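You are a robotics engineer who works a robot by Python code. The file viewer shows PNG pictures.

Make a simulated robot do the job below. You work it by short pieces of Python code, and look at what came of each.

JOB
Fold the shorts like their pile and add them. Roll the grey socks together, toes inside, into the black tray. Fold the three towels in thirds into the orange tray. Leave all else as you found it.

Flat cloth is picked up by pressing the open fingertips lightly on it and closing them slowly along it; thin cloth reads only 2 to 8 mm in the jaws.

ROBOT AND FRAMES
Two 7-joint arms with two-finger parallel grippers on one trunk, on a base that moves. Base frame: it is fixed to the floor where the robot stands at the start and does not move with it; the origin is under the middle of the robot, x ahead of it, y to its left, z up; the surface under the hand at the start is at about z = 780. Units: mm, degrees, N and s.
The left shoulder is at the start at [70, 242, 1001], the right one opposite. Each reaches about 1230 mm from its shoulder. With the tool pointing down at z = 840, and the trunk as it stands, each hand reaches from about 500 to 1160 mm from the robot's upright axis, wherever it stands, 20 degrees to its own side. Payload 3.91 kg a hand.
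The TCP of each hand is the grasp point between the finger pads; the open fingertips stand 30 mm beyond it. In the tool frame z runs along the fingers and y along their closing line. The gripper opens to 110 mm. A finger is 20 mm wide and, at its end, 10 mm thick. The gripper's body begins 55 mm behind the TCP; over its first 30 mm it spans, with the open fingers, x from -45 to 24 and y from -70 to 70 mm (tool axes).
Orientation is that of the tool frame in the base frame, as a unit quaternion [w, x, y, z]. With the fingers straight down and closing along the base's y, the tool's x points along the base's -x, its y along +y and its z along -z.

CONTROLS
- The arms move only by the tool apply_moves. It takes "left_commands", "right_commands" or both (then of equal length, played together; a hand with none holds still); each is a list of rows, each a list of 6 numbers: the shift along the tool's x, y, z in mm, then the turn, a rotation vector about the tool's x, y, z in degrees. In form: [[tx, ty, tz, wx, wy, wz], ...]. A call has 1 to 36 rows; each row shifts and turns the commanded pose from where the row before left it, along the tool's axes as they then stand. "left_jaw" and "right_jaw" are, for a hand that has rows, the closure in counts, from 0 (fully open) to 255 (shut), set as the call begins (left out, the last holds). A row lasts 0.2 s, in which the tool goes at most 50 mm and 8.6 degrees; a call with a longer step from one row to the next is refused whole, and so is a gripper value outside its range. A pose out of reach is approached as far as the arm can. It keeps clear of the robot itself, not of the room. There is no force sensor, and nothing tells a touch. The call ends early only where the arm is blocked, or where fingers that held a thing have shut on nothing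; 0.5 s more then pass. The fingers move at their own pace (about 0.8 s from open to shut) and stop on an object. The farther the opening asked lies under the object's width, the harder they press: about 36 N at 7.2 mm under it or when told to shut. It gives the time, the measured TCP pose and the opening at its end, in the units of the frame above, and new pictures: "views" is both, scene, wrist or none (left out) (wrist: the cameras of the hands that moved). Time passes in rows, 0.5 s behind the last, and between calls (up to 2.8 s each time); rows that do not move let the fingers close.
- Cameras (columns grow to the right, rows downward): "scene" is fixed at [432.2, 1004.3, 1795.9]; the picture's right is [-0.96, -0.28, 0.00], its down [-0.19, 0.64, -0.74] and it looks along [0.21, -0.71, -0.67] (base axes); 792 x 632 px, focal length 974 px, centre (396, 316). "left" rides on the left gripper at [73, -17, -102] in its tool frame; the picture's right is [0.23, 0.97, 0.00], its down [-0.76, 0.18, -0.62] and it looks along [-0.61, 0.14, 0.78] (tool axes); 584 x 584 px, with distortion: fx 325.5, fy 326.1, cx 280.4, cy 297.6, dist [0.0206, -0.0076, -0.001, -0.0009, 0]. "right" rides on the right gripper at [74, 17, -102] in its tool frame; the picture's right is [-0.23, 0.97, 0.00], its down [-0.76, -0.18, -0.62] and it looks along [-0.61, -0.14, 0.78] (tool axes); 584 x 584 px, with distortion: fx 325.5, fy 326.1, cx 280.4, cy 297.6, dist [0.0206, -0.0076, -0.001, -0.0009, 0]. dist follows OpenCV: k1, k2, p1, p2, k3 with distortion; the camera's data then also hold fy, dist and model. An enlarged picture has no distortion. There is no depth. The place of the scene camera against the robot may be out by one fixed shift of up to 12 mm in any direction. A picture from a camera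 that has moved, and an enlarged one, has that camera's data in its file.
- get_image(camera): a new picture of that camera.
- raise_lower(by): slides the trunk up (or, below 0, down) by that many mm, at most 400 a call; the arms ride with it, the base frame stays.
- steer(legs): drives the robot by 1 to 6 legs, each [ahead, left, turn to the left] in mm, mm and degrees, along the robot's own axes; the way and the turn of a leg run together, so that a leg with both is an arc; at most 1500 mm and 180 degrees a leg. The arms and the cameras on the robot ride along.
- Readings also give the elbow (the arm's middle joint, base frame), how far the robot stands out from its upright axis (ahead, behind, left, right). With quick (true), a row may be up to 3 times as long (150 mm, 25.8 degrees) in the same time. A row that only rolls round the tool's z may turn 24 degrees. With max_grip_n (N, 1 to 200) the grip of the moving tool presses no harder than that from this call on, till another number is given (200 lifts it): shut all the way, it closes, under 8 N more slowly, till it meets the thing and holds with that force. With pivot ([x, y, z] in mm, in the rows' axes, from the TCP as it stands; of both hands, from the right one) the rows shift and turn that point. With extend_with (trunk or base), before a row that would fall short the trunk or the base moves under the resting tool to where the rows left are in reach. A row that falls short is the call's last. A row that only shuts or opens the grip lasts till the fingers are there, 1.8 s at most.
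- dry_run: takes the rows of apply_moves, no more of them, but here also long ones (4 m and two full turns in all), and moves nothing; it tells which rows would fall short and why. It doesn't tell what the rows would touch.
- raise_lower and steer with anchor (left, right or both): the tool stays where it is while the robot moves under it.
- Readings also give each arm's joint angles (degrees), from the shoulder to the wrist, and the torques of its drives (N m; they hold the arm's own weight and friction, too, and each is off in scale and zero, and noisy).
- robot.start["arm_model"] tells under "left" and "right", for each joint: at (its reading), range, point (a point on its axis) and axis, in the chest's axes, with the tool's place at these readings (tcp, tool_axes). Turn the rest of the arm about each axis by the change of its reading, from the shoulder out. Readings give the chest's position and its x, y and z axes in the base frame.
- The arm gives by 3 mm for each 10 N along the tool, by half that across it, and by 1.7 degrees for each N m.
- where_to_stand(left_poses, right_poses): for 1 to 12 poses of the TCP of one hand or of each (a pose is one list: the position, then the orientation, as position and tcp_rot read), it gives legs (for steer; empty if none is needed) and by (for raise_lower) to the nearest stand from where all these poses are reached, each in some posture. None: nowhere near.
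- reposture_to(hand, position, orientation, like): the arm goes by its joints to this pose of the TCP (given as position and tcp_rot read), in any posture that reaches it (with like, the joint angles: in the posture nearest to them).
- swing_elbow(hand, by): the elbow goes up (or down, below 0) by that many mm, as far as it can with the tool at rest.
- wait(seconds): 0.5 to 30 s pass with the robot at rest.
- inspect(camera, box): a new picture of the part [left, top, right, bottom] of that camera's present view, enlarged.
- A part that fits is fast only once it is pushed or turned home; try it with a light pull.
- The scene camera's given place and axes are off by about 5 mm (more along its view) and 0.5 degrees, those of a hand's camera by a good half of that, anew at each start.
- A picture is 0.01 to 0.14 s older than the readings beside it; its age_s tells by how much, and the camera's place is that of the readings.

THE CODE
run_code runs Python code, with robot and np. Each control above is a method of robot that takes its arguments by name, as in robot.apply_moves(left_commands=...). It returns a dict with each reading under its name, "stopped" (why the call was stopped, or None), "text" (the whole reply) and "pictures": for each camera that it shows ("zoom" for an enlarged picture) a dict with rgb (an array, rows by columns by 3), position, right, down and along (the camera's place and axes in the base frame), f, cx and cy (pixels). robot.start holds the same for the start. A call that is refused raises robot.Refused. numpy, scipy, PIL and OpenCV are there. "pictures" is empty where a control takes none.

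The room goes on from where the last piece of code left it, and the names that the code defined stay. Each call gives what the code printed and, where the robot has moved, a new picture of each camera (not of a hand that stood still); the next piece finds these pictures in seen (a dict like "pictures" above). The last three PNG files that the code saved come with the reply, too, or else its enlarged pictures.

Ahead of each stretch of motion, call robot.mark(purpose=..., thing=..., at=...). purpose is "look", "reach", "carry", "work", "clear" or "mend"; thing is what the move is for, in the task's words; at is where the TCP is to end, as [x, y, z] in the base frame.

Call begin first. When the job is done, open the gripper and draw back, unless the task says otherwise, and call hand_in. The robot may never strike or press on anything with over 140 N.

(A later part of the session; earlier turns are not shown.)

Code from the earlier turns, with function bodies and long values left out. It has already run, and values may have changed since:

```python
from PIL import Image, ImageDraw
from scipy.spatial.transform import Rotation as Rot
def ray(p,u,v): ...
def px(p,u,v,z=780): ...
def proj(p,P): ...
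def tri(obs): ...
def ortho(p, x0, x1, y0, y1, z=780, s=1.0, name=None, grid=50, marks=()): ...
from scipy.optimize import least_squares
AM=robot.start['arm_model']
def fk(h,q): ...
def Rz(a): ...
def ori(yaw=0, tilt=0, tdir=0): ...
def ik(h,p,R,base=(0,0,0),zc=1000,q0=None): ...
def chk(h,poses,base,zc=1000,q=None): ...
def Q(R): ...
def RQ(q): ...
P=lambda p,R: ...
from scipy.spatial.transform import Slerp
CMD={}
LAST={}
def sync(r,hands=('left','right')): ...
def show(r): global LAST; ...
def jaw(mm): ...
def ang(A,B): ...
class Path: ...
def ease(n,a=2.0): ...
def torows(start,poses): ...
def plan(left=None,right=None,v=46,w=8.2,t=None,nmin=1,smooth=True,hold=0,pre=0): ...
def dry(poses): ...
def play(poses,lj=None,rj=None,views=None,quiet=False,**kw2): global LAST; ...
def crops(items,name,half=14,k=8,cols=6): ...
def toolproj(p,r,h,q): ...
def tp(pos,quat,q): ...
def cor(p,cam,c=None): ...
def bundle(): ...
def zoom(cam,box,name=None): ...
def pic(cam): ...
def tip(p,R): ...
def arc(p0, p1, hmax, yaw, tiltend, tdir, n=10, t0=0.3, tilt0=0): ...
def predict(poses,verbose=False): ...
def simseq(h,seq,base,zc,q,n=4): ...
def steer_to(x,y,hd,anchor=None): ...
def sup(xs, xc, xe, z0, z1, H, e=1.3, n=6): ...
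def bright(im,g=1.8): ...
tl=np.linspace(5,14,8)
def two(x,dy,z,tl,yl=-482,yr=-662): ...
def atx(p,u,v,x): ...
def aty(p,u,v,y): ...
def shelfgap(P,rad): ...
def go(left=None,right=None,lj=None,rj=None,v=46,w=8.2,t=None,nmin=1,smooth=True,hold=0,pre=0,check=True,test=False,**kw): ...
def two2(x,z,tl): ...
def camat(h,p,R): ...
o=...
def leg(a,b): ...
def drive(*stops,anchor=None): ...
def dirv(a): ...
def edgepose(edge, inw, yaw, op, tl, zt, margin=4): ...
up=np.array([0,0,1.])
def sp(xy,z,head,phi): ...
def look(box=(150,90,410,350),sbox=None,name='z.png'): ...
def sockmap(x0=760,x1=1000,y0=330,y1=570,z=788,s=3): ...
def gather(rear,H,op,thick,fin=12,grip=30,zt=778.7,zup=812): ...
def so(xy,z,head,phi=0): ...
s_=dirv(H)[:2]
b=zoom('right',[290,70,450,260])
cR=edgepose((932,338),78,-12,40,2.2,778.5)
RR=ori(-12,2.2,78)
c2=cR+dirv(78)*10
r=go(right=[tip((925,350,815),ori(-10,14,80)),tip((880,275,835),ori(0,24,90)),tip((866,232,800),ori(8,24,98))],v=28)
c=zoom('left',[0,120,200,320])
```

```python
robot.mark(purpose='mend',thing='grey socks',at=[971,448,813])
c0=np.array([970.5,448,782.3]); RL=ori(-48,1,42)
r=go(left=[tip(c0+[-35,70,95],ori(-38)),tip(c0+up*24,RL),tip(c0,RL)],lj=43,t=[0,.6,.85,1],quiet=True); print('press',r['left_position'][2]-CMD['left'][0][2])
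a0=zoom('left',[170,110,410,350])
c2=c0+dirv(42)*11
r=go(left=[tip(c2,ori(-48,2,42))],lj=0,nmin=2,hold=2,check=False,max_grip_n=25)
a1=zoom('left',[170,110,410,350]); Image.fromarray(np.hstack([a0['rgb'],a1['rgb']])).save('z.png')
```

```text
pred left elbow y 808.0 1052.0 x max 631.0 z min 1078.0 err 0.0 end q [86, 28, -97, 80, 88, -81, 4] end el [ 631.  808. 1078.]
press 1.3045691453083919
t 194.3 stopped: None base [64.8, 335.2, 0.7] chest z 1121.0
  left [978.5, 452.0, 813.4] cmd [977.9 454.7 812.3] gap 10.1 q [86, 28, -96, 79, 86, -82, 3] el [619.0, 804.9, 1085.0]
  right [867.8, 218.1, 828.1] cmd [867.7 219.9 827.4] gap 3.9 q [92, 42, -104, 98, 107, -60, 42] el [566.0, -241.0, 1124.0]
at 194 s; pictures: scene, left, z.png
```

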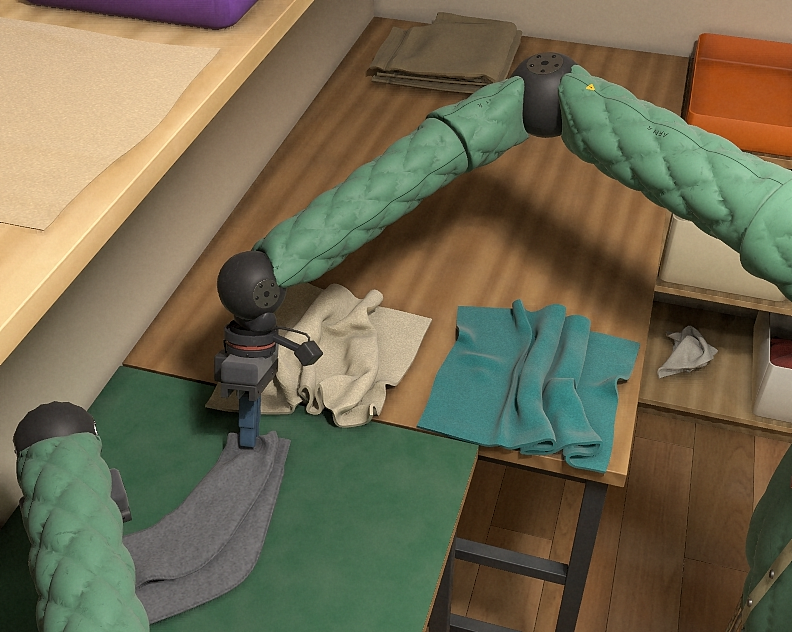

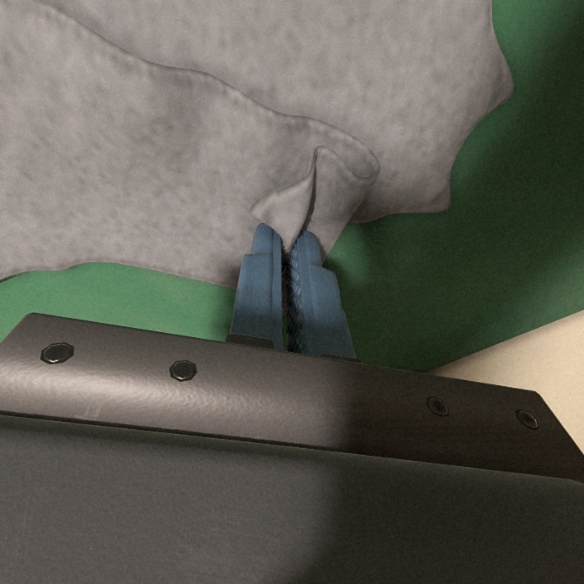

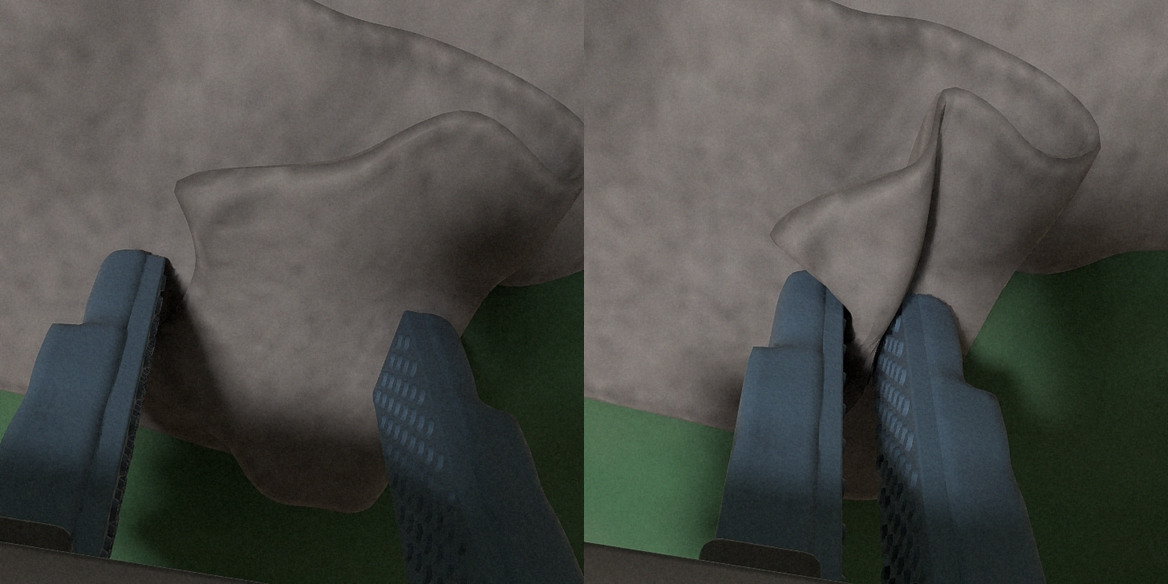

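```python
robot.mark(purpose='mend',thing='grey socks',at=[968,520,820])
n_=np.array([-0.948,0.317,0]); TL=np.array([958.,512,0]); TR=np.array([864.,229,0])
def ww(k,z,tl): return tip(TL+n_*k+up*z,ori(-48,tl,222)),tip(TR+n_*k+up*z,ori(8,24,98))
W=[(tip((980,478,835),ori(-48,10,222)),tip((862,226,840),ori(8,24,98))),ww(50,905,20),ww(118,922,24)]
r=go(left=[w[0] for w in W],right=[w[1] for w in W],v=32,hold=1)
```

```text
pred left elbow y 809.0 943.0 x max 630.0 z min 1075.0 err 0.0 end q [87, 46, -85, 93, 113, -94, 0] end el [ 541.  943. 1097.]
 pred right elbow y -268.0 -240.0 x max 574.0 z min 1116.0 err 0.0 end q [101, 46, -102, 115, 108, -63, 56] end el [ 544. -268. 1179.]
t 198.3 stopped: None base [64.7, 335.2, 0.7] chest z 1120.8
  left [855.6, 557.2, 949.5] cmd [855.2 557.6 949.4] gap 3.5 q [87, 46, -85, 93, 112, -93, -1] el [528.0, 942.0, 1106.0]
  right [753.6, 253.9, 949.2] cmd [753.8 254.3 949.4] gap 3.9 q [101, 46, -102, 115, 108, -62, 57] el [536.0, -271.0, 1188.0]
at 198 s; pictures: scene, right, left
```

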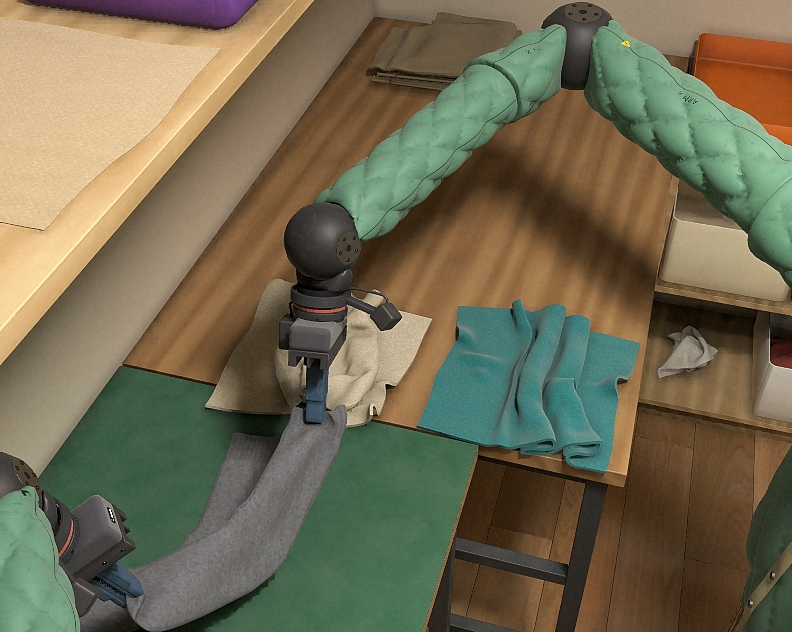

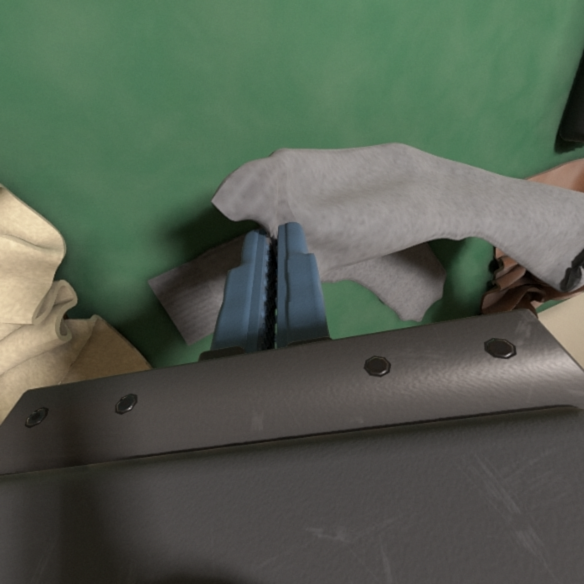

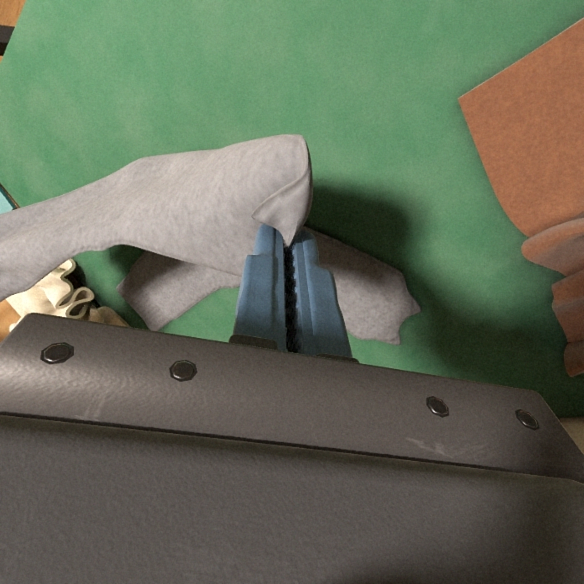

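```python
a=zoom('scene',[170,480,350,632]); Image.fromarray(bright(a['rgb'],1.6)).save('z1.png')
l=pic('left'); rr=pic('right'); s=pic('scene')
print(tri([(l,143,157),(rr,400,143)]), tri([(l,143,157),(s,272,572)]))
b=zoom('right',[300,100,520,280]);c=zoom('left',[40,100,260,280]); Image.fromarray(np.hstack([c['rgb'],b['rgb']])).save('z.png')
```

```text
(array([745.83559357, 414.96755496, 825.58124916]), [0.4, 0.4]) (array([750.22671448, 431.65743402, 840.0847244 ]), [2.2, 2.2])
at 199 s; pictures: z1.png, z.png
```

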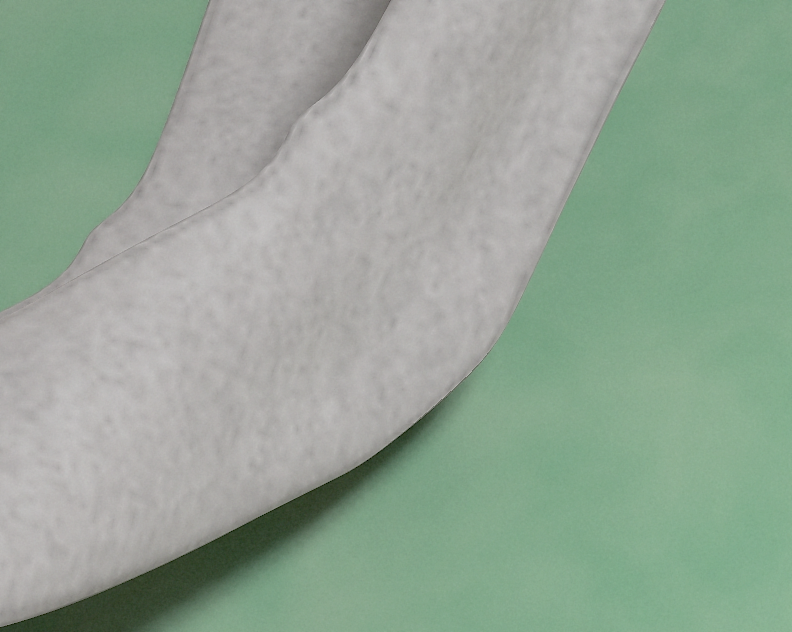

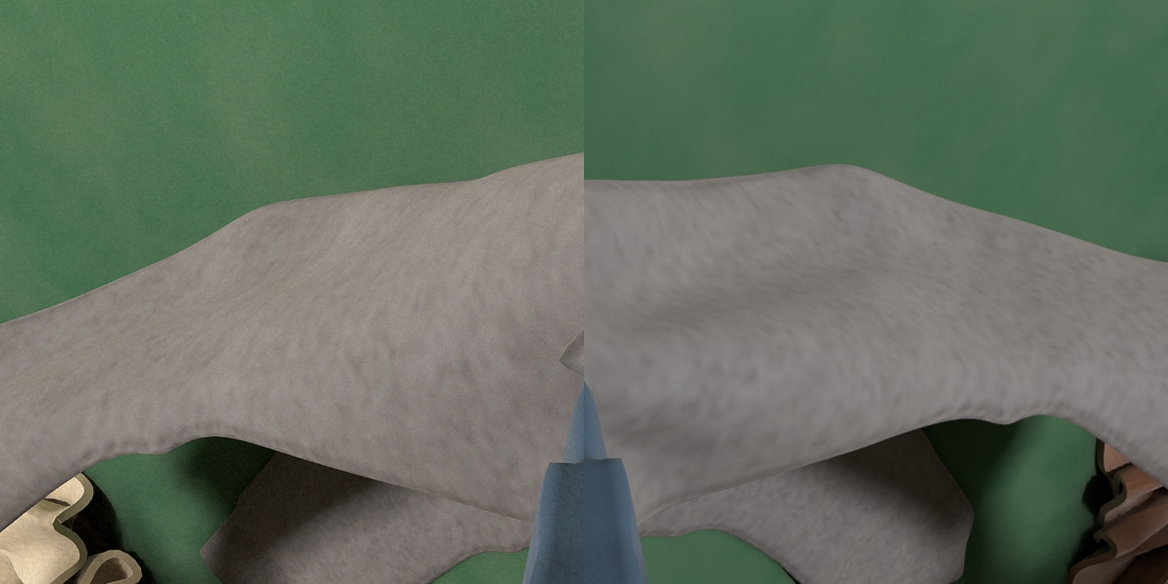

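```python
TL=np.array([959.,513,0]); TR=np.array([863.,231,0])
W=[ww(85,872,26),ww(40,830,28),ww(0,795,28)]
r=go(left=[w[0] for w in W],right=[w[1] for w in W],v=28)
ortho(pic('scene'),760,1080,160,600,z=785,s=2.2,name='o1.png');
```

```text
pred left elbow y 840.0 941.0 x max 609.0 z min 1036.0 err 0.0 end q [80, 32, -87, 68, 111, -92, -13] end el [ 609.  840. 1036.]
 pred right elbow y -268.0 -240.0 x max 573.0 z min 1111.0 err 0.0 end q [91, 42, -104, 98, 108, -60, 41] end el [ 573. -240. 1111.]
t 201.6 stopped: None base [64.8, 335.2, 0.7] chest z 1120.8
  left [969.8, 521.4, 821.5] cmd [969.5 522.4 821.5] gap 3.5 q [81, 32, -88, 68, 110, -91, -14] el [598.0, 838.0, 1048.0]
  right [865.1, 218.6, 822.4] cmd [864.7 218.9 822.4] gap 3.9 q [91, 42, -104, 98, 107, -59, 42] el [565.0, -243.0, 1122.0]
at 202 s; pictures: scene, right, left, o1.png
```

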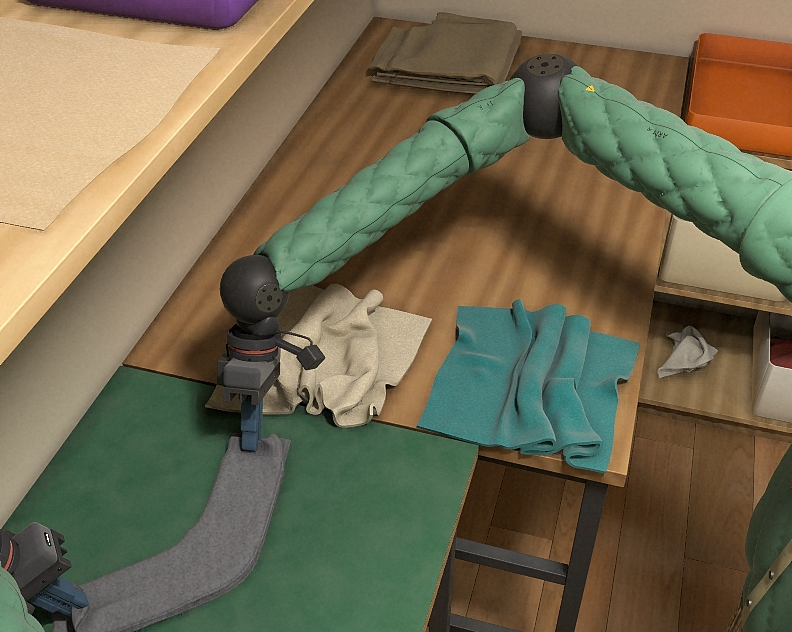

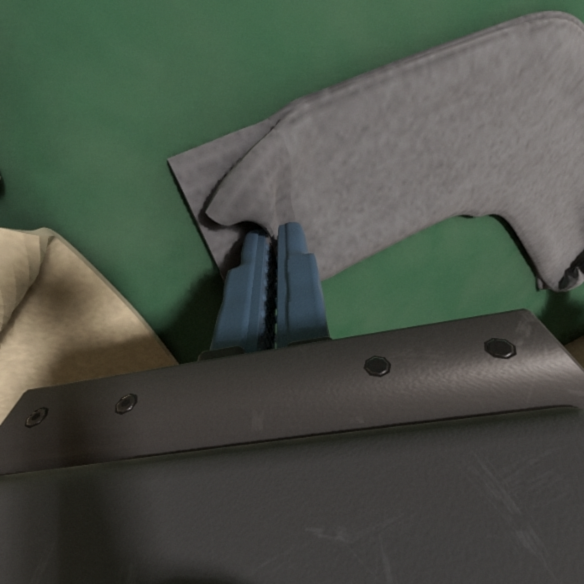

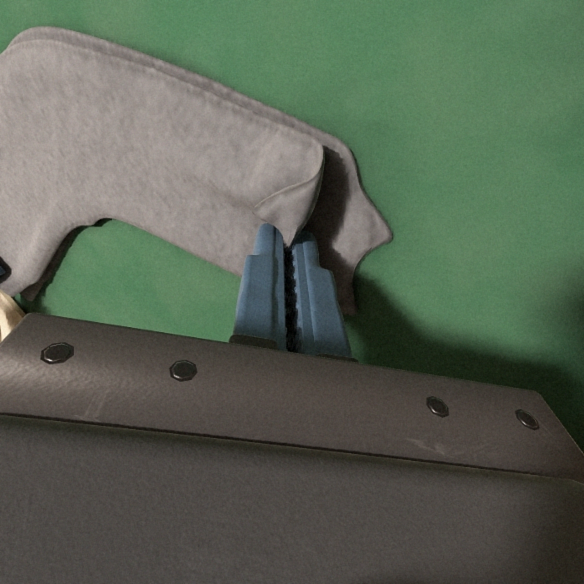

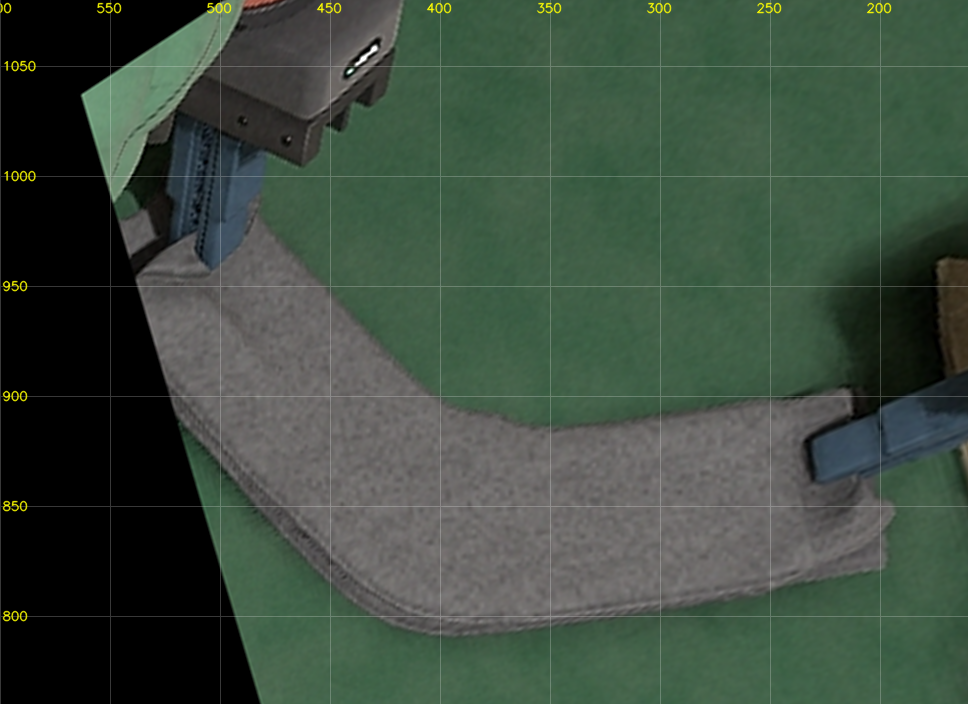

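```python
robot.mark(purpose='clear',thing='grey socks',at=[990,545,860])
o_=dirv(42)
r=go(left=[tip(TL+o_*3+up*798,ori(-48,18,222)),tip(TL+o_*14+up*790,ori(-48,4,222)),tip(TL+o_*62+up*787,ori(-48,0,222)),tip(TL+o_*66+up*830,ori(-48,0,222))],lj=36,v=18,quiet=True)
a0=zoom('left',[100,80,400,380],'z1.png')
# spindle poses
def spin_R(head,roll,dip=0):
    z=dirv(head)*np.cos(np.radians(dip))-up*np.sin(np.radians(dip)); y=np.cross(z,up); y/=np.linalg.norm(y); x=np.cross(y,z)
    return np.array([x,y,z]).T@Rz(roll)      # roll 0: camera on top
base=LAST['robot x, y, heading']
for zc in(1120,1020):
  for roll in(0,90,180,270):
    for q0 in([85,45,-90,90,100,20,0],[85,45,-90,90,100,-20,0]):
        q,e,el=ik('left',(935,492,910),spin_R(312,roll),base,zc,q0); print(zc,roll,round(e,1),q.round().astype(int).tolist(),el.round())
```

```text
pred left elbow y 841.0 856.0 x max 609.0 z min 1038.0 err 0.0 end q [88, 34, -94, 75, 90, -85, -7] end el [ 607.  853. 1096.]
1120 0 0.0 [57, 51, -68, 104, 163, 0, 87] [450. 983. 923.]
1120 0 0.0 [57, 51, -68, 104, 163, 0, 87] [450. 983. 923.]
1120 90 0.0 [57, 51, -69, 104, 129, 0, 30] [450. 983. 925.]
1120 90 0.0 [57, 51, -69, 104, 130, 0, 30] [450. 983. 925.]
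1120 180 0.0 [80, 53, -100, 104, 97, 16, -16] [ 486.  991. 1048.]
1120 180 0.0 [72, 53, -89, 104, 95, 11, -18] [ 474.  993. 1006.]
1120 270 0.0 [56, 51, -68, 104, 39, 0, -60] [449. 982. 921.]
1120 270 0.0 [56, 51, -68, 104, 39, 0, -60] [449. 982. 921.]
1020 0 0.0 [73, 54, -80, 107, 163, 3, 97] [ 468. 1001.  920.]
1020 0 0.0 [73, 54, -80, 107, 163, 3, 97] [ 468. 1001.  920.]
1020 90 0.0 [77, 55, -85, 107, 135, 5, 36] [ 471. 1002.  940.]
1020 90 0.0 [50, 47, -48, 107, 73, -17, 85] [451. 959. 780.]
1020 180 0.0 [93, 54, -105, 107, 109, 13, -20] [ 483.  998. 1020.]
1020 180 0.0 [89, 54, -100, 107, 111, 11, -24] [ 480. 1001. 1001.]
1020 270 0.0 [67, 53, -72, 107, 38, -4, -51] [464. 996. 889.]
1020 270 0.0 [67, 53, -72, 107, 39, -4, -52] [464. 996. 888.]
at 206 s; pictures: scene, left, z1.png
```

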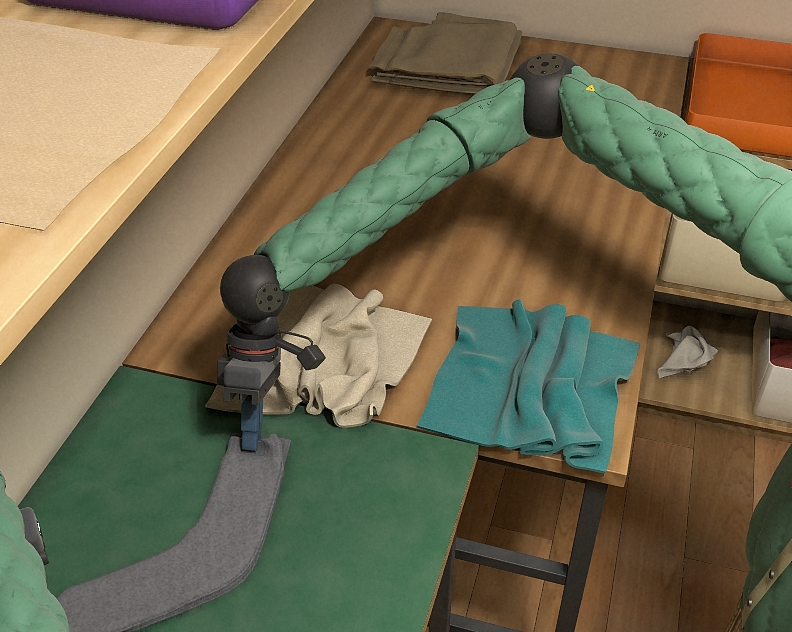

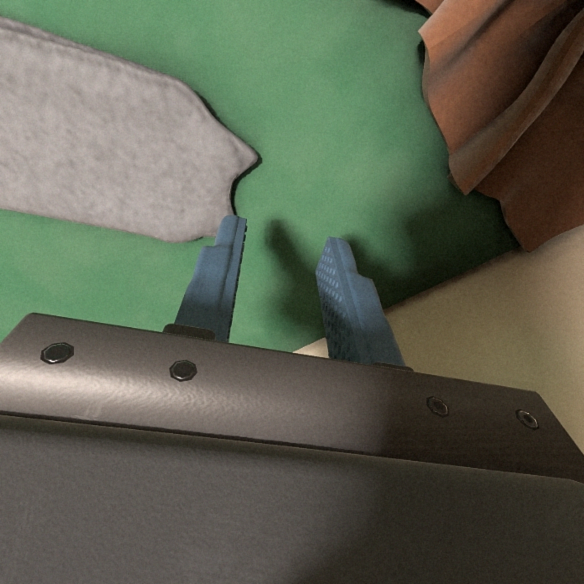

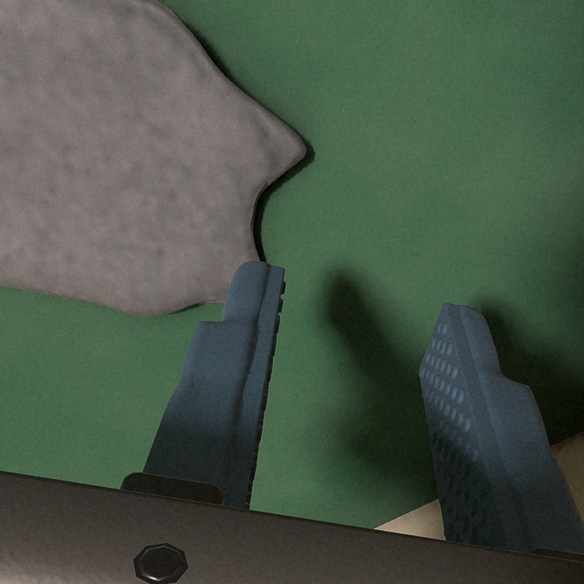

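```python
import re
def dryposes(h,poses):
    return robot.dry_run(**{h+'_commands':torows(CMD[h],poses)})['text']
def spin_test(head,dip,c=(935,492,910),total=560,step=23.5):
    mid=(np.array([900,560,930.]),Slerp([0,1],Rot.from_matrix(np.array([CMD['left'][1],spin_R(head,60,dip)])))(.5).as_matrix())
    ps=[mid,(np.array(c,float),spin_R(head,60,dip)),(np.array(c,float),spin_R(head,0,dip))]
    ps+=[(np.array(c,float),spin_R(head,a,dip)) for a in np.arange(step,total,step)]
    return dryposes('left',ps)
for head,dip in((312,0),(314,10),(314,15),(314,18),(314,21)):
    print(head,dip,spin_test(head,dip)[:420]); print()
```

```text
312 0 left hand would fall short: row 25, 26 (row 25: joint 7 at its end (1 is at the shoulder); short by 1.0 mm and 15.0 degrees; another posture of the arm reaches the last pose; with extend_with the robot looks for a place from which the rows are in reach)

314 10 left hand would fall short: row 26 (row 26: joint 3, 7 at its end (1 is at the shoulder); short by 2.0 mm and 12.0 degrees; another posture of the arm reaches the last pose; with extend_with the robot looks for a place from which the rows are in reach)

314 15 left hand would fall short: row 26 (row 26: joint 3, 7 at its end (1 is at the shoulder); short by 2.0 mm and 12.0 degrees; another posture of the arm reaches the last pose; with extend_with the robot looks for a place from which the rows are in reach)

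314 18 left hand would fall short: row 26 (row 26: joint 3, 7 at its end (1 is at the shoulder); short by 2.0 mm and 12.0 degrees; another posture of the arm reaches the last pose; with extend_with the robot looks for a place from which the rows are in reach)

314 21 left hand would fall short: row 26 (row 26: joint 3, 7 at its end (1 is at the shoulder); short by 2.0 mm and 12.0 degrees; another posture of the arm reaches the last pose; with extend_with the robot looks for a place from which the rows are in reach)
at 206 s; pictures: scene
```

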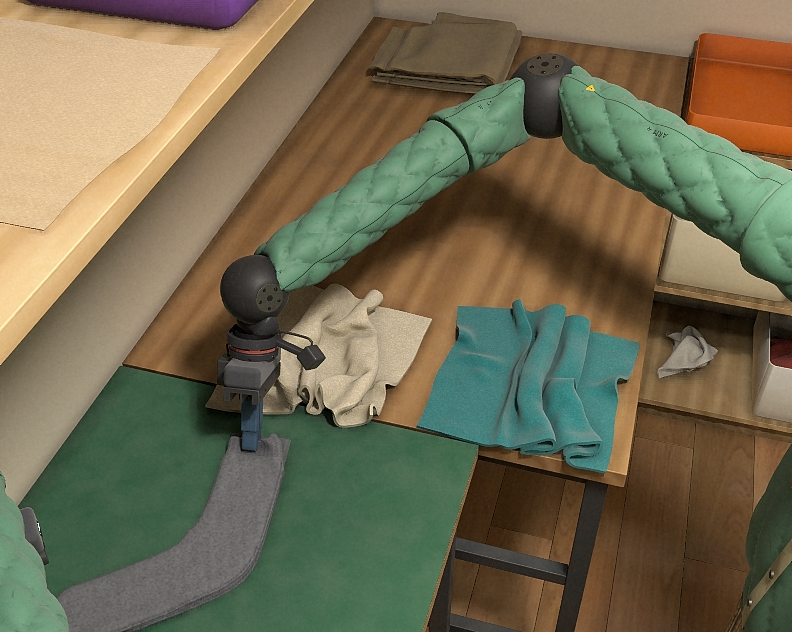

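```python
import inspect as _i
from PIL import Image
p=pic('scene'); Image.fromarray(p['rgb']).save('s.png')
pl=pic('left'); Image.fromarray(pl['rgb']).save('l.png')
pr=pic('right'); Image.fromarray(pr['rgb']).save('r.png')
print(CMD); print(LAST.keys() if hasattr(LAST,'keys') else LAST)
```

```text
{'left': (array([1008.04755848,  557.16262002,  860.        ]), array([[-0.66913061,  0.74314483,  0.        ],
       [ 0.74314483,  0.66913061,  0.        ],
       [ 0.        ,  0.        , -1.        ]])), 'right': (array([864.698204  , 218.9166507 , 822.40636373]), array([[-9.90268069e-01, -1.27140954e-01, -5.66067999e-02],
       [-1.39173101e-01,  9.04654896e-01,  4.02778310e-01],
       [-3.81639165e-17,  4.06736643e-01, -9.13545458e-01]]))}
dict_keys(['stopped', 'text', 'time_s', 'left_position', 'left_tcp_rot', 'left_finger_gap', 'left_joint angles', 'left_joint torques', 'left_elbow', 'right_position', 'right_tcp_rot', 'right_finger_gap', 'right_joint angles', 'right_joint torques', 'right_elbow', "left joints allow a turn about the tool's z of", 'trunk travel left (down, up)', 'robot x, y, heading', 'stands out', 'chest position', 'chest axes', 'pictures'])
at 206 s; pictures: s.png, l.png, r.png
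```

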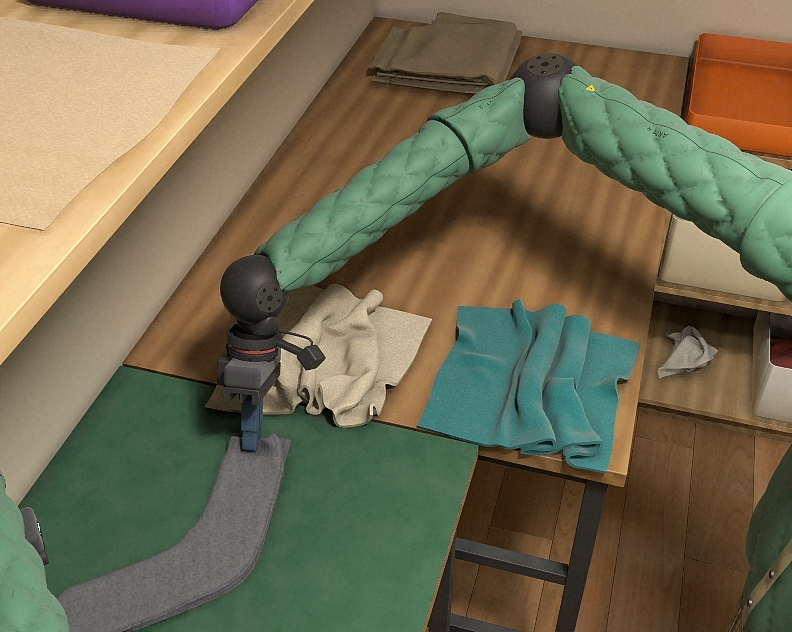

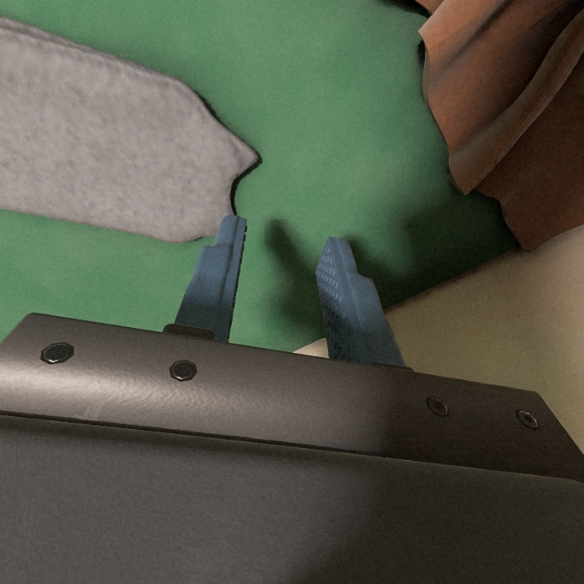

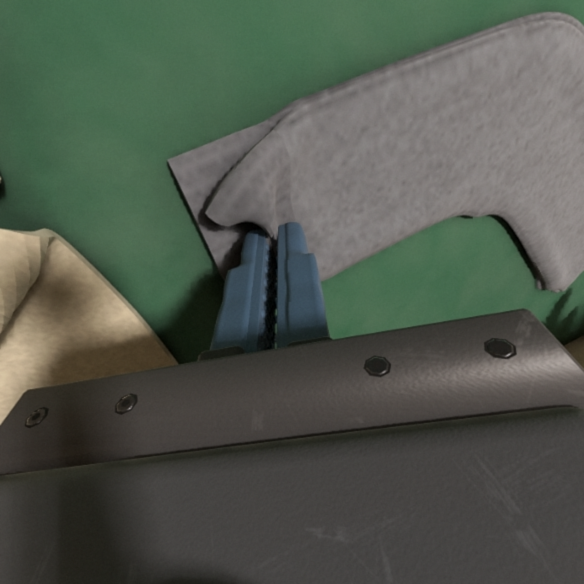

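```python
A=ortho(pic('left'),880,1060,440,620,z=785,s=4,grid=25); B=ortho(pic('right'),760,1060,180,620,z=785,s=2,grid=25)
Image.fromarray(A).save('o1.png'); Image.fromarray(B).save('o2.png')
ortho(pic('scene'),740,1060,150,620,z=785,s=2,grid=25,name='o3.png');
```

```text
at 206 s; pictures: o1.png, o2.png, o3.png
```

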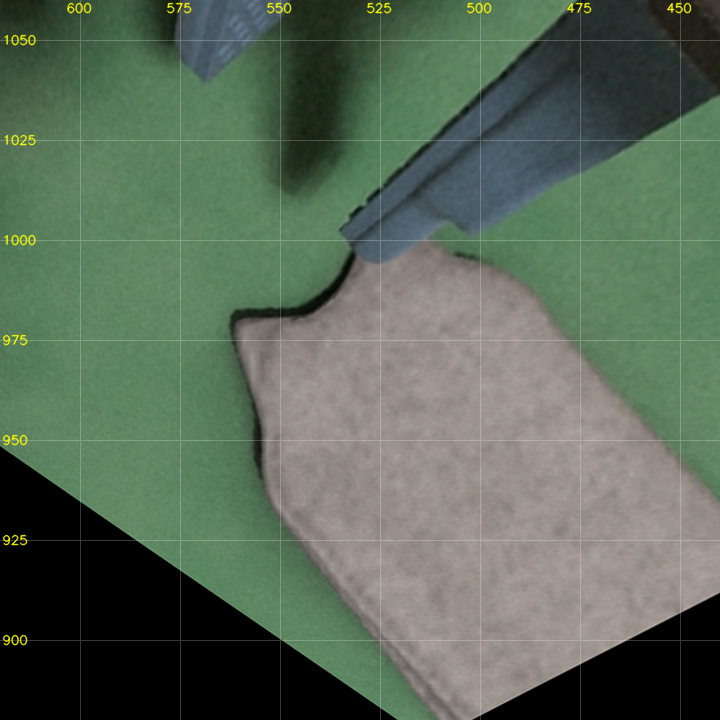

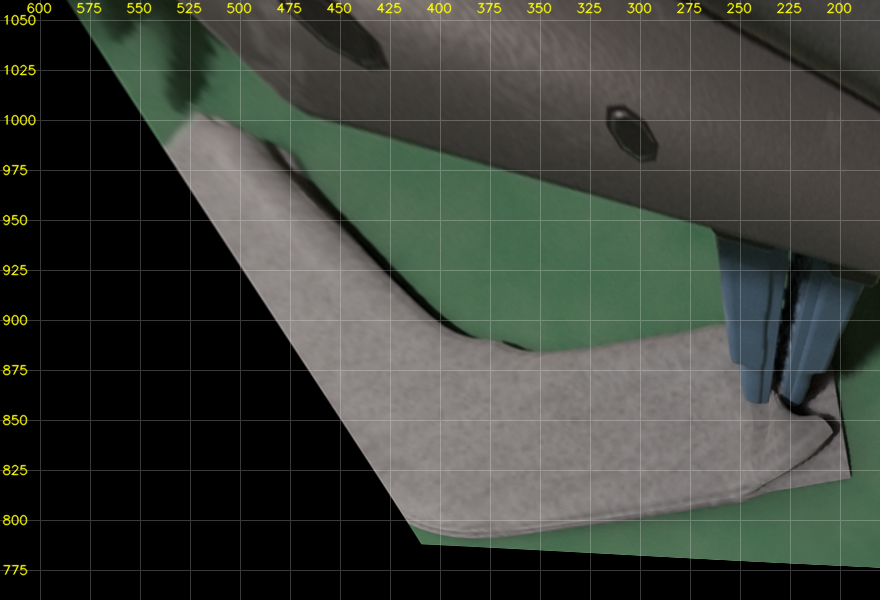

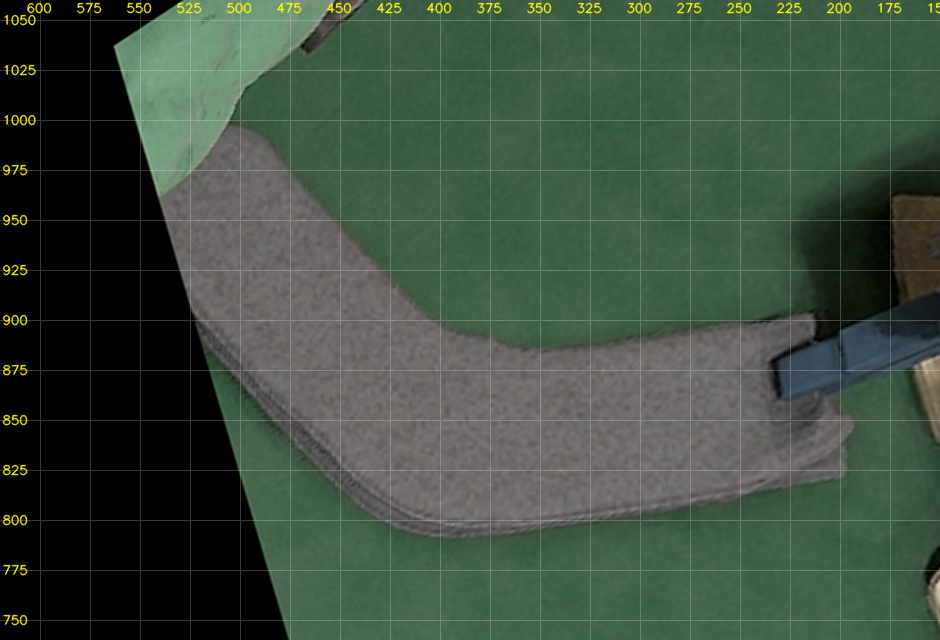

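```python
base=LAST['robot x, y, heading']; zc=LAST['chest position'][2]; q0=np.array(LAST['left_joint angles'])
print(spin_R(312,0).round(2))
for P in [(935,492,910),(880,440,920)]:
    q,e,el=ik('left',P,spin_R(312,0,10),base,zc,q0); print(P,q.round(),e.round(1),el.round())
def dtest(P,head,dip,r0,r1,via=None):
    W=[]
    if via: W+=via
    W.append((np.array(P,float),spin_R(head,0 if r0<0 else r0,dip)))
    r=0
    while r>r0:
        r=max(r0,r-90); W.append((np.array(P,float),spin_R(head,r,dip)))
    n0=len(W)
    r=r0
    while r<r1-1e-6 and len(W)<36:
        r=min(r1,r+30); W.append((np.array(P,float),spin_R(head,r,dip)))
    t=dryposes('left',W)
    return n0,t
for r0,r1 in [(0,600),(-180,480)]:
    n0,t=dtest((900,460,930),312,10,r0,r1); print(r0,n0,t,'\n')
```

```text
[[ 0.   -0.74  0.67]
 [ 0.   -0.67 -0.74]
 [ 1.    0.    0.  ]]
(935, 492, 910) [ 77.  53. -92. 105.  -5.  -4. -95.] 0.0 [ 478.  995. 1033.]
(880, 440, 920) [ 80.  53. -96. 113. -12. -13. -87.] 0.0 [ 487.  991. 1050.]
0 1 left hand would fall short: row 19, 20, 21 (row 19: joint 3, 7 at its end (1 is at the shoulder); short by 2.0 mm and 16.0 degrees; another posture of the arm reaches the last pose; with extend_with the robot looks for a place from which the rows are in reach) 

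-180 3 left hand would fall short: row 2, 3, 4, 5, 6, 7, 21, 22, 23, 24, 25 (row 2: joint 5, 7 at its end (1 is at the shoulder); short by 1.0 mm and 15.0 degrees; another posture of the arm reaches the last pose; with extend_with the robot looks for a place from which the rows are in reach)
at 206 s; pictures: scene
```

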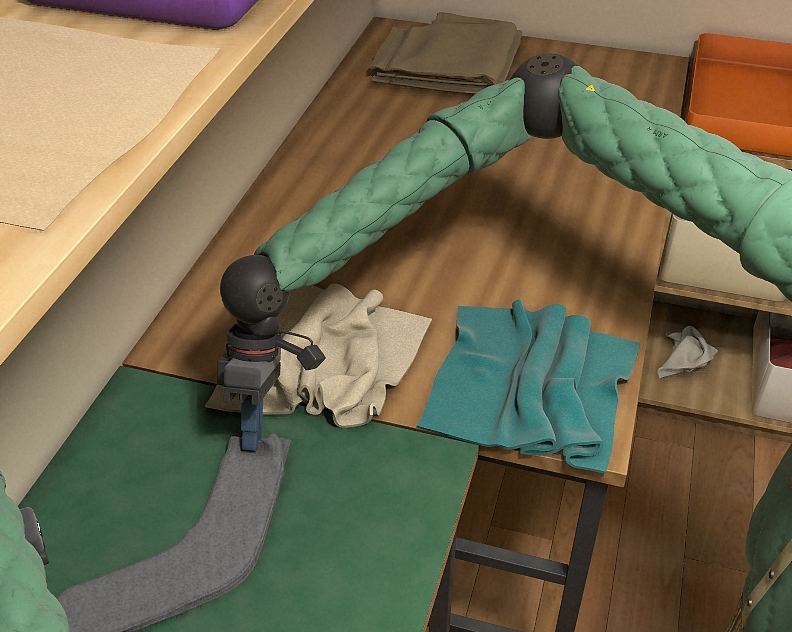

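```python
def planh(start,wps,n=None,v=46,w=8.2,t=None,smooth=True,nmin=1):
    pa=Path([start]+[(np.array(p,float),R) for p,R in wps],t,smooth)
    for k in ([n] if n else range(nmin,200)):
        ps=[pa.at(u) for u in ease(k)]; r=np.array(torows(start,ps))
        if n or (np.linalg.norm(r[:,:3],axis=1).max()<=v and np.linalg.norm(r[:,3:],axis=1).max()<=w): break
    return ps
def padto(ps,n): return ps+[ps[-1]]*(n-len(ps))
def chk(poses):
    for h in poses:
        r=np.array(torows(CMD[h],poses[h])); print(h,len(r),'rows max',np.linalg.norm(r[:,:3],axis=1).max().round(1),np.linalg.norm(r[:,3:],axis=1).max().round(1))
    o=predict(poses); print(dry(poses)); return o
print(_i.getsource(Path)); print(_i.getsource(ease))
HF=220.5; HS=310.5
TOE=np.array([985.5,540.]); s_=dirv(HF)[:2]
def sq(xy,z,head,phi): return tip((xy[0],xy[1],z),ori(head-90,-phi,head))   # camera on the other side
OP=36; tl=np.degrees(np.arcsin(4.5/(OP+10.)))
c0=TOE+s_*(OP/2-4)
R1=planh(CMD['right'],[tip((865,221,793),ori(8,12,98)),tip((867,207,790.5),ori(8,2,98)),tip((868,200,795),ori(8,0,98))],v=14)
R2=planh(R1[-1],[tip((880,235,850),ori(25)),tip((935,400,875),ori(85)),sq(c0,815,HF,-tl)])
HP=TOE+s_*160
Lp=np.r_[HP+dirv(HS-180)[:2]*(78+30),918.]
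L0=CMD['left'][0]
Lw=[]
for u in (.2,.4,.6,.8,1):
    p=L0+(Lp-L0)*u; p[2]+=35*np.sin(np.pi*u)
    Lw.append((p,spin_R(312+(HS-312)*u,180*(1-u),90*(1-u)+5*u)))
print(np.round(spin_R(312,180,89.99),2))
L1=planh(CMD['left'],Lw)
n=max(len(L1),len(R1)+len(R2)); R2=planh(R1[-1],[tip((880,235,850),ori(25)),tip((935,400,875),ori(85)),sq(c0,815,HF,-tl)],n=n-len(R1))
P1={'left':padto(L1,n),'right':R1+R2}
o=chk(P1); print(o['left'][::3].round().astype(int))
```

```text
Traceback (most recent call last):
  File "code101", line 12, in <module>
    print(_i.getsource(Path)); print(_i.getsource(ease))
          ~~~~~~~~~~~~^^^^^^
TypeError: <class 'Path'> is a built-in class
at 206 s; pictures: none, as the robot has not moved
```

```python
print(np.round(ease(10),3))
HF=220.5; HS=310.5
TOE=np.array([985.5,540.]); s_=dirv(HF)[:2]
def sq(xy,z,head,phi): return tip((xy[0],xy[1],z),ori(head-90,-phi,head))   # camera on the other side
OP=36; tl=np.degrees(np.arcsin(4.5/(OP+10.)))
c0=TOE+s_*(OP/2-4)
R1=planh(CMD['right'],[tip((865,221,793),ori(8,12,98)),tip((867,207,790.5),ori(8,2,98)),tip((868,200,795),ori(8,0,98))],v=14)
RW=[tip((880,235,850),ori(25)),tip((935,400,875),ori(85)),sq(c0,815,HF,-tl)]
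R2=planh(R1[-1],RW)
HP=TOE+s_*160
Lp=np.r_[HP+dirv(HS-180)[:2]*(78+30),918.]
L0=CMD['left'][0]
Lw=[]
for u in (.2,.4,.6,.8,1):
    p=L0+(Lp-L0)*u; p[2]+=35*np.sin(np.pi*u)
    Lw.append((p,spin_R(312+(HS-312)*u,180*(1-u),90*(1-u)+5*u)))
print(np.round(spin_R(312,180,89.99),2))
L1=planh(CMD['left'],Lw)
n=max(len(L1),len(R1)+len(R2)); R2=planh(R1[-1],RW,n=n-len(R1))
P1={'left':padto(L1,n),'right':R1+R2}
o=chk(P1); print(o['left'][::3].round().astype(int)); print(len(R1),sq(c0,815,HF,-tl))
```

```text
[0.031 0.125 0.25  0.375 0.5   0.625 0.75  0.875 0.969 1.   ]
[[-0.67  0.74  0.  ]
 [ 0.74  0.67 -0.  ]
 [-0.   -0.   -1.  ]]
left 27 rows max 11.1 7.9
right 27 rows max 25.2 8.0
 pred left elbow y 857.0 1044.0 x max 605.0 z min 794.0 err 0.0 end q [24, 50, -30, 123, 68, -24, 171] end el [313. 983. 794.]
 pred right elbow y -236.0 158.0 x max 687.0 z min 1114.0 err 0.0 end q [91, -2, -103, 54, 100, -86, -75] end el [ 684.  158. 1114.]
every row is in reach
[[ 605  857 1095    0   88   34  -94   76   90  -84   -5]
 [ 577  899 1091    0   87   39  -91   84   90  -77   17]
 [ 546  937 1084    0   85   45  -88   92   89  -69   41]
 [ 513  970 1072    0   83   49  -85   99   87  -60   65]
 [ 481  997 1057    0   80   54  -82  105   85  -51   88]
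 [ 449 1018 1039    0   75   57  -79  111   78  -41  114]
 [ 418 1034 1015    0   69   60  -75  115   75  -30  135]
 [ 387 1043  979    0   59   62  -68  119   66  -21  161]
 [ 338 1017  862    0   34   56  -42  122   67  -20  171]]
5 (array([977.08594268, 532.81371616, 844.85610576]), array([[ 6.49448048e-01, -7.56758698e-01, -7.43875401e-02],
       [-7.60405966e-01, -6.46332987e-01, -6.35329612e-02],
       [-1.21209310e-17,  9.78260870e-02, -9.95203525e-01]]))
at 206 s; pictures: scene
```

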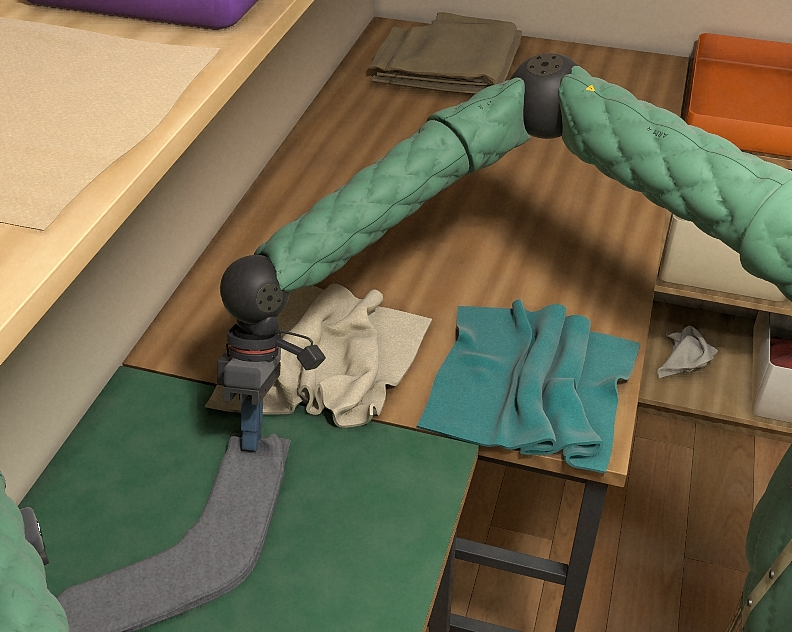

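```python
def ik2(h,p,R,base,zc,q0,dz=-12):
    m=AM[h]; lo,hi=np.array(m['range']).T; lo=lo.copy(); hi=hi.copy(); lo[[4,6]]=-400; hi[[4,6]]=400
    Rb=Rz(base[2]); pc=Rb.T@(np.array(p,float)-[base[0],base[1],0])-[18,1.4,zc-12]; Rc=Rb.T@R
    q0=np.array(q0,float)
    def f(q):
        t,Rt,pts=fk(h,q); return np.r_[t-pc,300*Rot.from_matrix(Rt.T@Rc).as_rotvec(),0.3*(pts[3][2]-12-dz),0.005*(q-q0)]
    r=least_squares(f,np.clip(q0,lo+1.1,hi-1.1),bounds=(lo+1,hi-1),max_nfev=200)
    t,Rt,pts=fk(h,r.x); el=Rb@(pts[3]+[18,1.4,zc-12])+[base[0],base[1],0]
    return r.x,np.linalg.norm(r.fun[:6]),el
Hc=np.r_[HP-dirv(HS)[:2]*11,918.]
for b in [(65,335,0.7),(65,335,15),(65,335,25),(65,280,20)]:
  for z_ in (1000,950):
    print(b,z_)
    for nm,P,R in [('pre',Lp,spin_R(HS,0,6)),('grip',Hc,spin_R(HS,0,6))]:
        q,e,el=ik2('left',P,R,b,z_,[88,45,-92,95,90,-15,160]); print('  ',nm,q.round().astype(int),round(e,1),el.round())
    q,e,el=ik2('right',*sq(c0,781,HF,-tl),b,z_,[91,-2,-103,54,100,-86,-75]); print('   right toe',q.round().astype(int),round(e,1),el.round())
```

```text
(65, 335, 0.7) 1000
   pre [ 90  67 -97 126   0  -9 267] 0.0 [ 379. 1065.  988.]
   grip [ 90  56 -96 119   0 -13 269] 0.0 [ 469. 1010.  988.]
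   right toe [ 89  -1 -88  55  90 -97 -74] 0.0 [686. 149. 988.]
(65, 335, 0.7) 950
   pre [ 89  67 -90 126  35 -11 236] 0.0 [ 376. 1066.  938.]
   grip [ 89  56 -90 119  26 -14 245] 0.0 [ 467. 1011.  938.]
   right toe [  89   -2  -80   54   85 -103  -74] 0.0 [685. 154. 938.]
(65, 335, 15) 1000
   pre [ 90  47 -96 118 182   6  86] 0.0 [ 361. 1052.  988.]
   grip [ 90  37 -96 110   1  -9 268] 0.0 [442. 991. 988.]
   right toe [ 89  20 -88  70  92 -97 -66] 0.0 [745. 109. 988.]
(65, 335, 15) 950
   pre [ 89  48 -90 118  44  -9 226] 0.0 [ 359. 1053.  938.]
   grip [ 89  37 -90 110  34 -11 236] 0.0 [440. 993. 938.]
   right toe [  89   20  -82   70   89 -103  -65] 0.0 [745. 113. 938.]
(65, 335, 25) 1000
   pre [ 90  34 -96 112 185   3  83] 0.0 [ 341. 1035.  988.]
   grip [ 90  24 -96 104   3  -5 266] 0.0 [416. 972. 988.]
   right toe [ 89  35 -88  79  92 -96 -61] 0.0 [778.  92. 988.]
(65, 335, 25) 950
   pre [ 89  35 -90 112  62  -7 208] 0.0 [ 338. 1036.  938.]
   grip [ 89  24 -90 104  50  -8 220] 0.0 [414. 973. 938.]
   right toe [  89   34  -82   78   91 -102  -61] 0.0 [778.  96. 938.]
(65, 280, 20) 1000
   pre [ 90  45 -96 114 149  -1 119] 0.0 [ 315. 1011.  988.]
   grip [ 90  35 -96 107   8  -2 261] 0.0 [397. 955. 988.]
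   right toe [ 89  22 -88  69  92 -96 -63] 0.0 [763.  99. 988.]
(65, 280, 20) 950
   pre [ 89  46 -90 114  98  -6 171] 0.0 [ 313. 1012.  938.]
   grip [ 89  35 -90 107  70  -6 200] 0.0 [396. 957. 938.]
   right toe [  89   21  -82   68   89 -102  -63] 0.0 [763. 104. 938.]
at 206 s; pictures: none, as the robot has not moved
```

```python
b=(65,185,28)
for nm,P,R in [('pre',Lp,spin_R(HS,0,6)),('grip',Hc,spin_R(HS,0,6)),('mid',(895,380,925),spin_R(320,250,4)),('end',(930,320,925),spin_R(335,500,0))]:
    q,e,el=ik2('left',P,R,b,950,[88,45,-92,95,90,-15,160]); print('  ',nm,q.round().astype(int),round(e,1),el.round())
for nm,pr in [('toe',sq(c0,781,HF,-tl)),('lift',tip((*HP,935),ori(130.5))),('tray',tip((705,795,850),ori(100)))]:
    q,e,el=ik2('right',*pr,b,950,[91,-2,-103,54,100,-86,-75]); print('  ',nm,q.round().astype(int),round(e,1),el.round())
R2=planh(R1[-1],[tip((876,222,835),ori(18)),tip((895,285,860),ori(45))])
L1=planh(CMD['left'],[Lw[0],Lw[1]],nmin=len(R1)+len(R2))
P1={'left':L1,'right':padto(R1+R2,len(L1))}
o=chk(P1)
robot.mark(purpose='clear',thing='grey socks',at=P1['right'][-1][0].round().tolist())
r=play(P1,rj=28)
```

```text
pre [ 89  41 -90 106 155 -14 114] 0.0 [247. 928. 938.]
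   grip [ 89  31 -90  99 147 -11 123] 0.0 [329. 882. 938.]
   mid [ 89  24 -90  99  31  -8 349] 0.0 [381. 840. 938.]
   end [ 89  16 -91  98  -3 -29 133] 0.0 [436. 784. 938.]
   toe [  89   23  -81   65   88 -102  -61] 0.0 [783.  94. 938.]
   lift [  89   34  -65   91   90 -114  -45] 1.7 [789. -15. 949.]
   tray [  88   -2  -72   64   81 -106   -7] 0.0 [696. 312. 938.]
left 12 rows max 11.0 7.9
right 12 rows max 27.5 8.0
 pred left elbow y 857.0 979.0 x max 605.0 z min 1068.0 err 0.0 end q [82, 51, -84, 102, 85, -57, 74] end el [ 502.  979. 1068.]
 pred right elbow y -236.0 -128.0 x max 634.0 z min 1117.0 err 0.0 end q [100, 29, -108, 92, 99, -77, 17] end el [ 634. -128. 1190.]
every row is in reach
t 209.3 stopped: None base [64.7, 335.2, 0.7] chest z 1120.7
  left [922.4, 540.9, 916.5] cmd [922.3 541.6 916.5] gap 35.4 q [84, 51, -85, 102, 84, -56, 74] el [492.0, 977.0, 1083.0]
  right [894.8, 284.4, 889.5] cmd [895. 285. 890.] gap 27.8 q [101, 29, -109, 93, 98, -76, 18] el [625.0, -131.0, 1202.0]
at 209 s; pictures: scene, right, left
```

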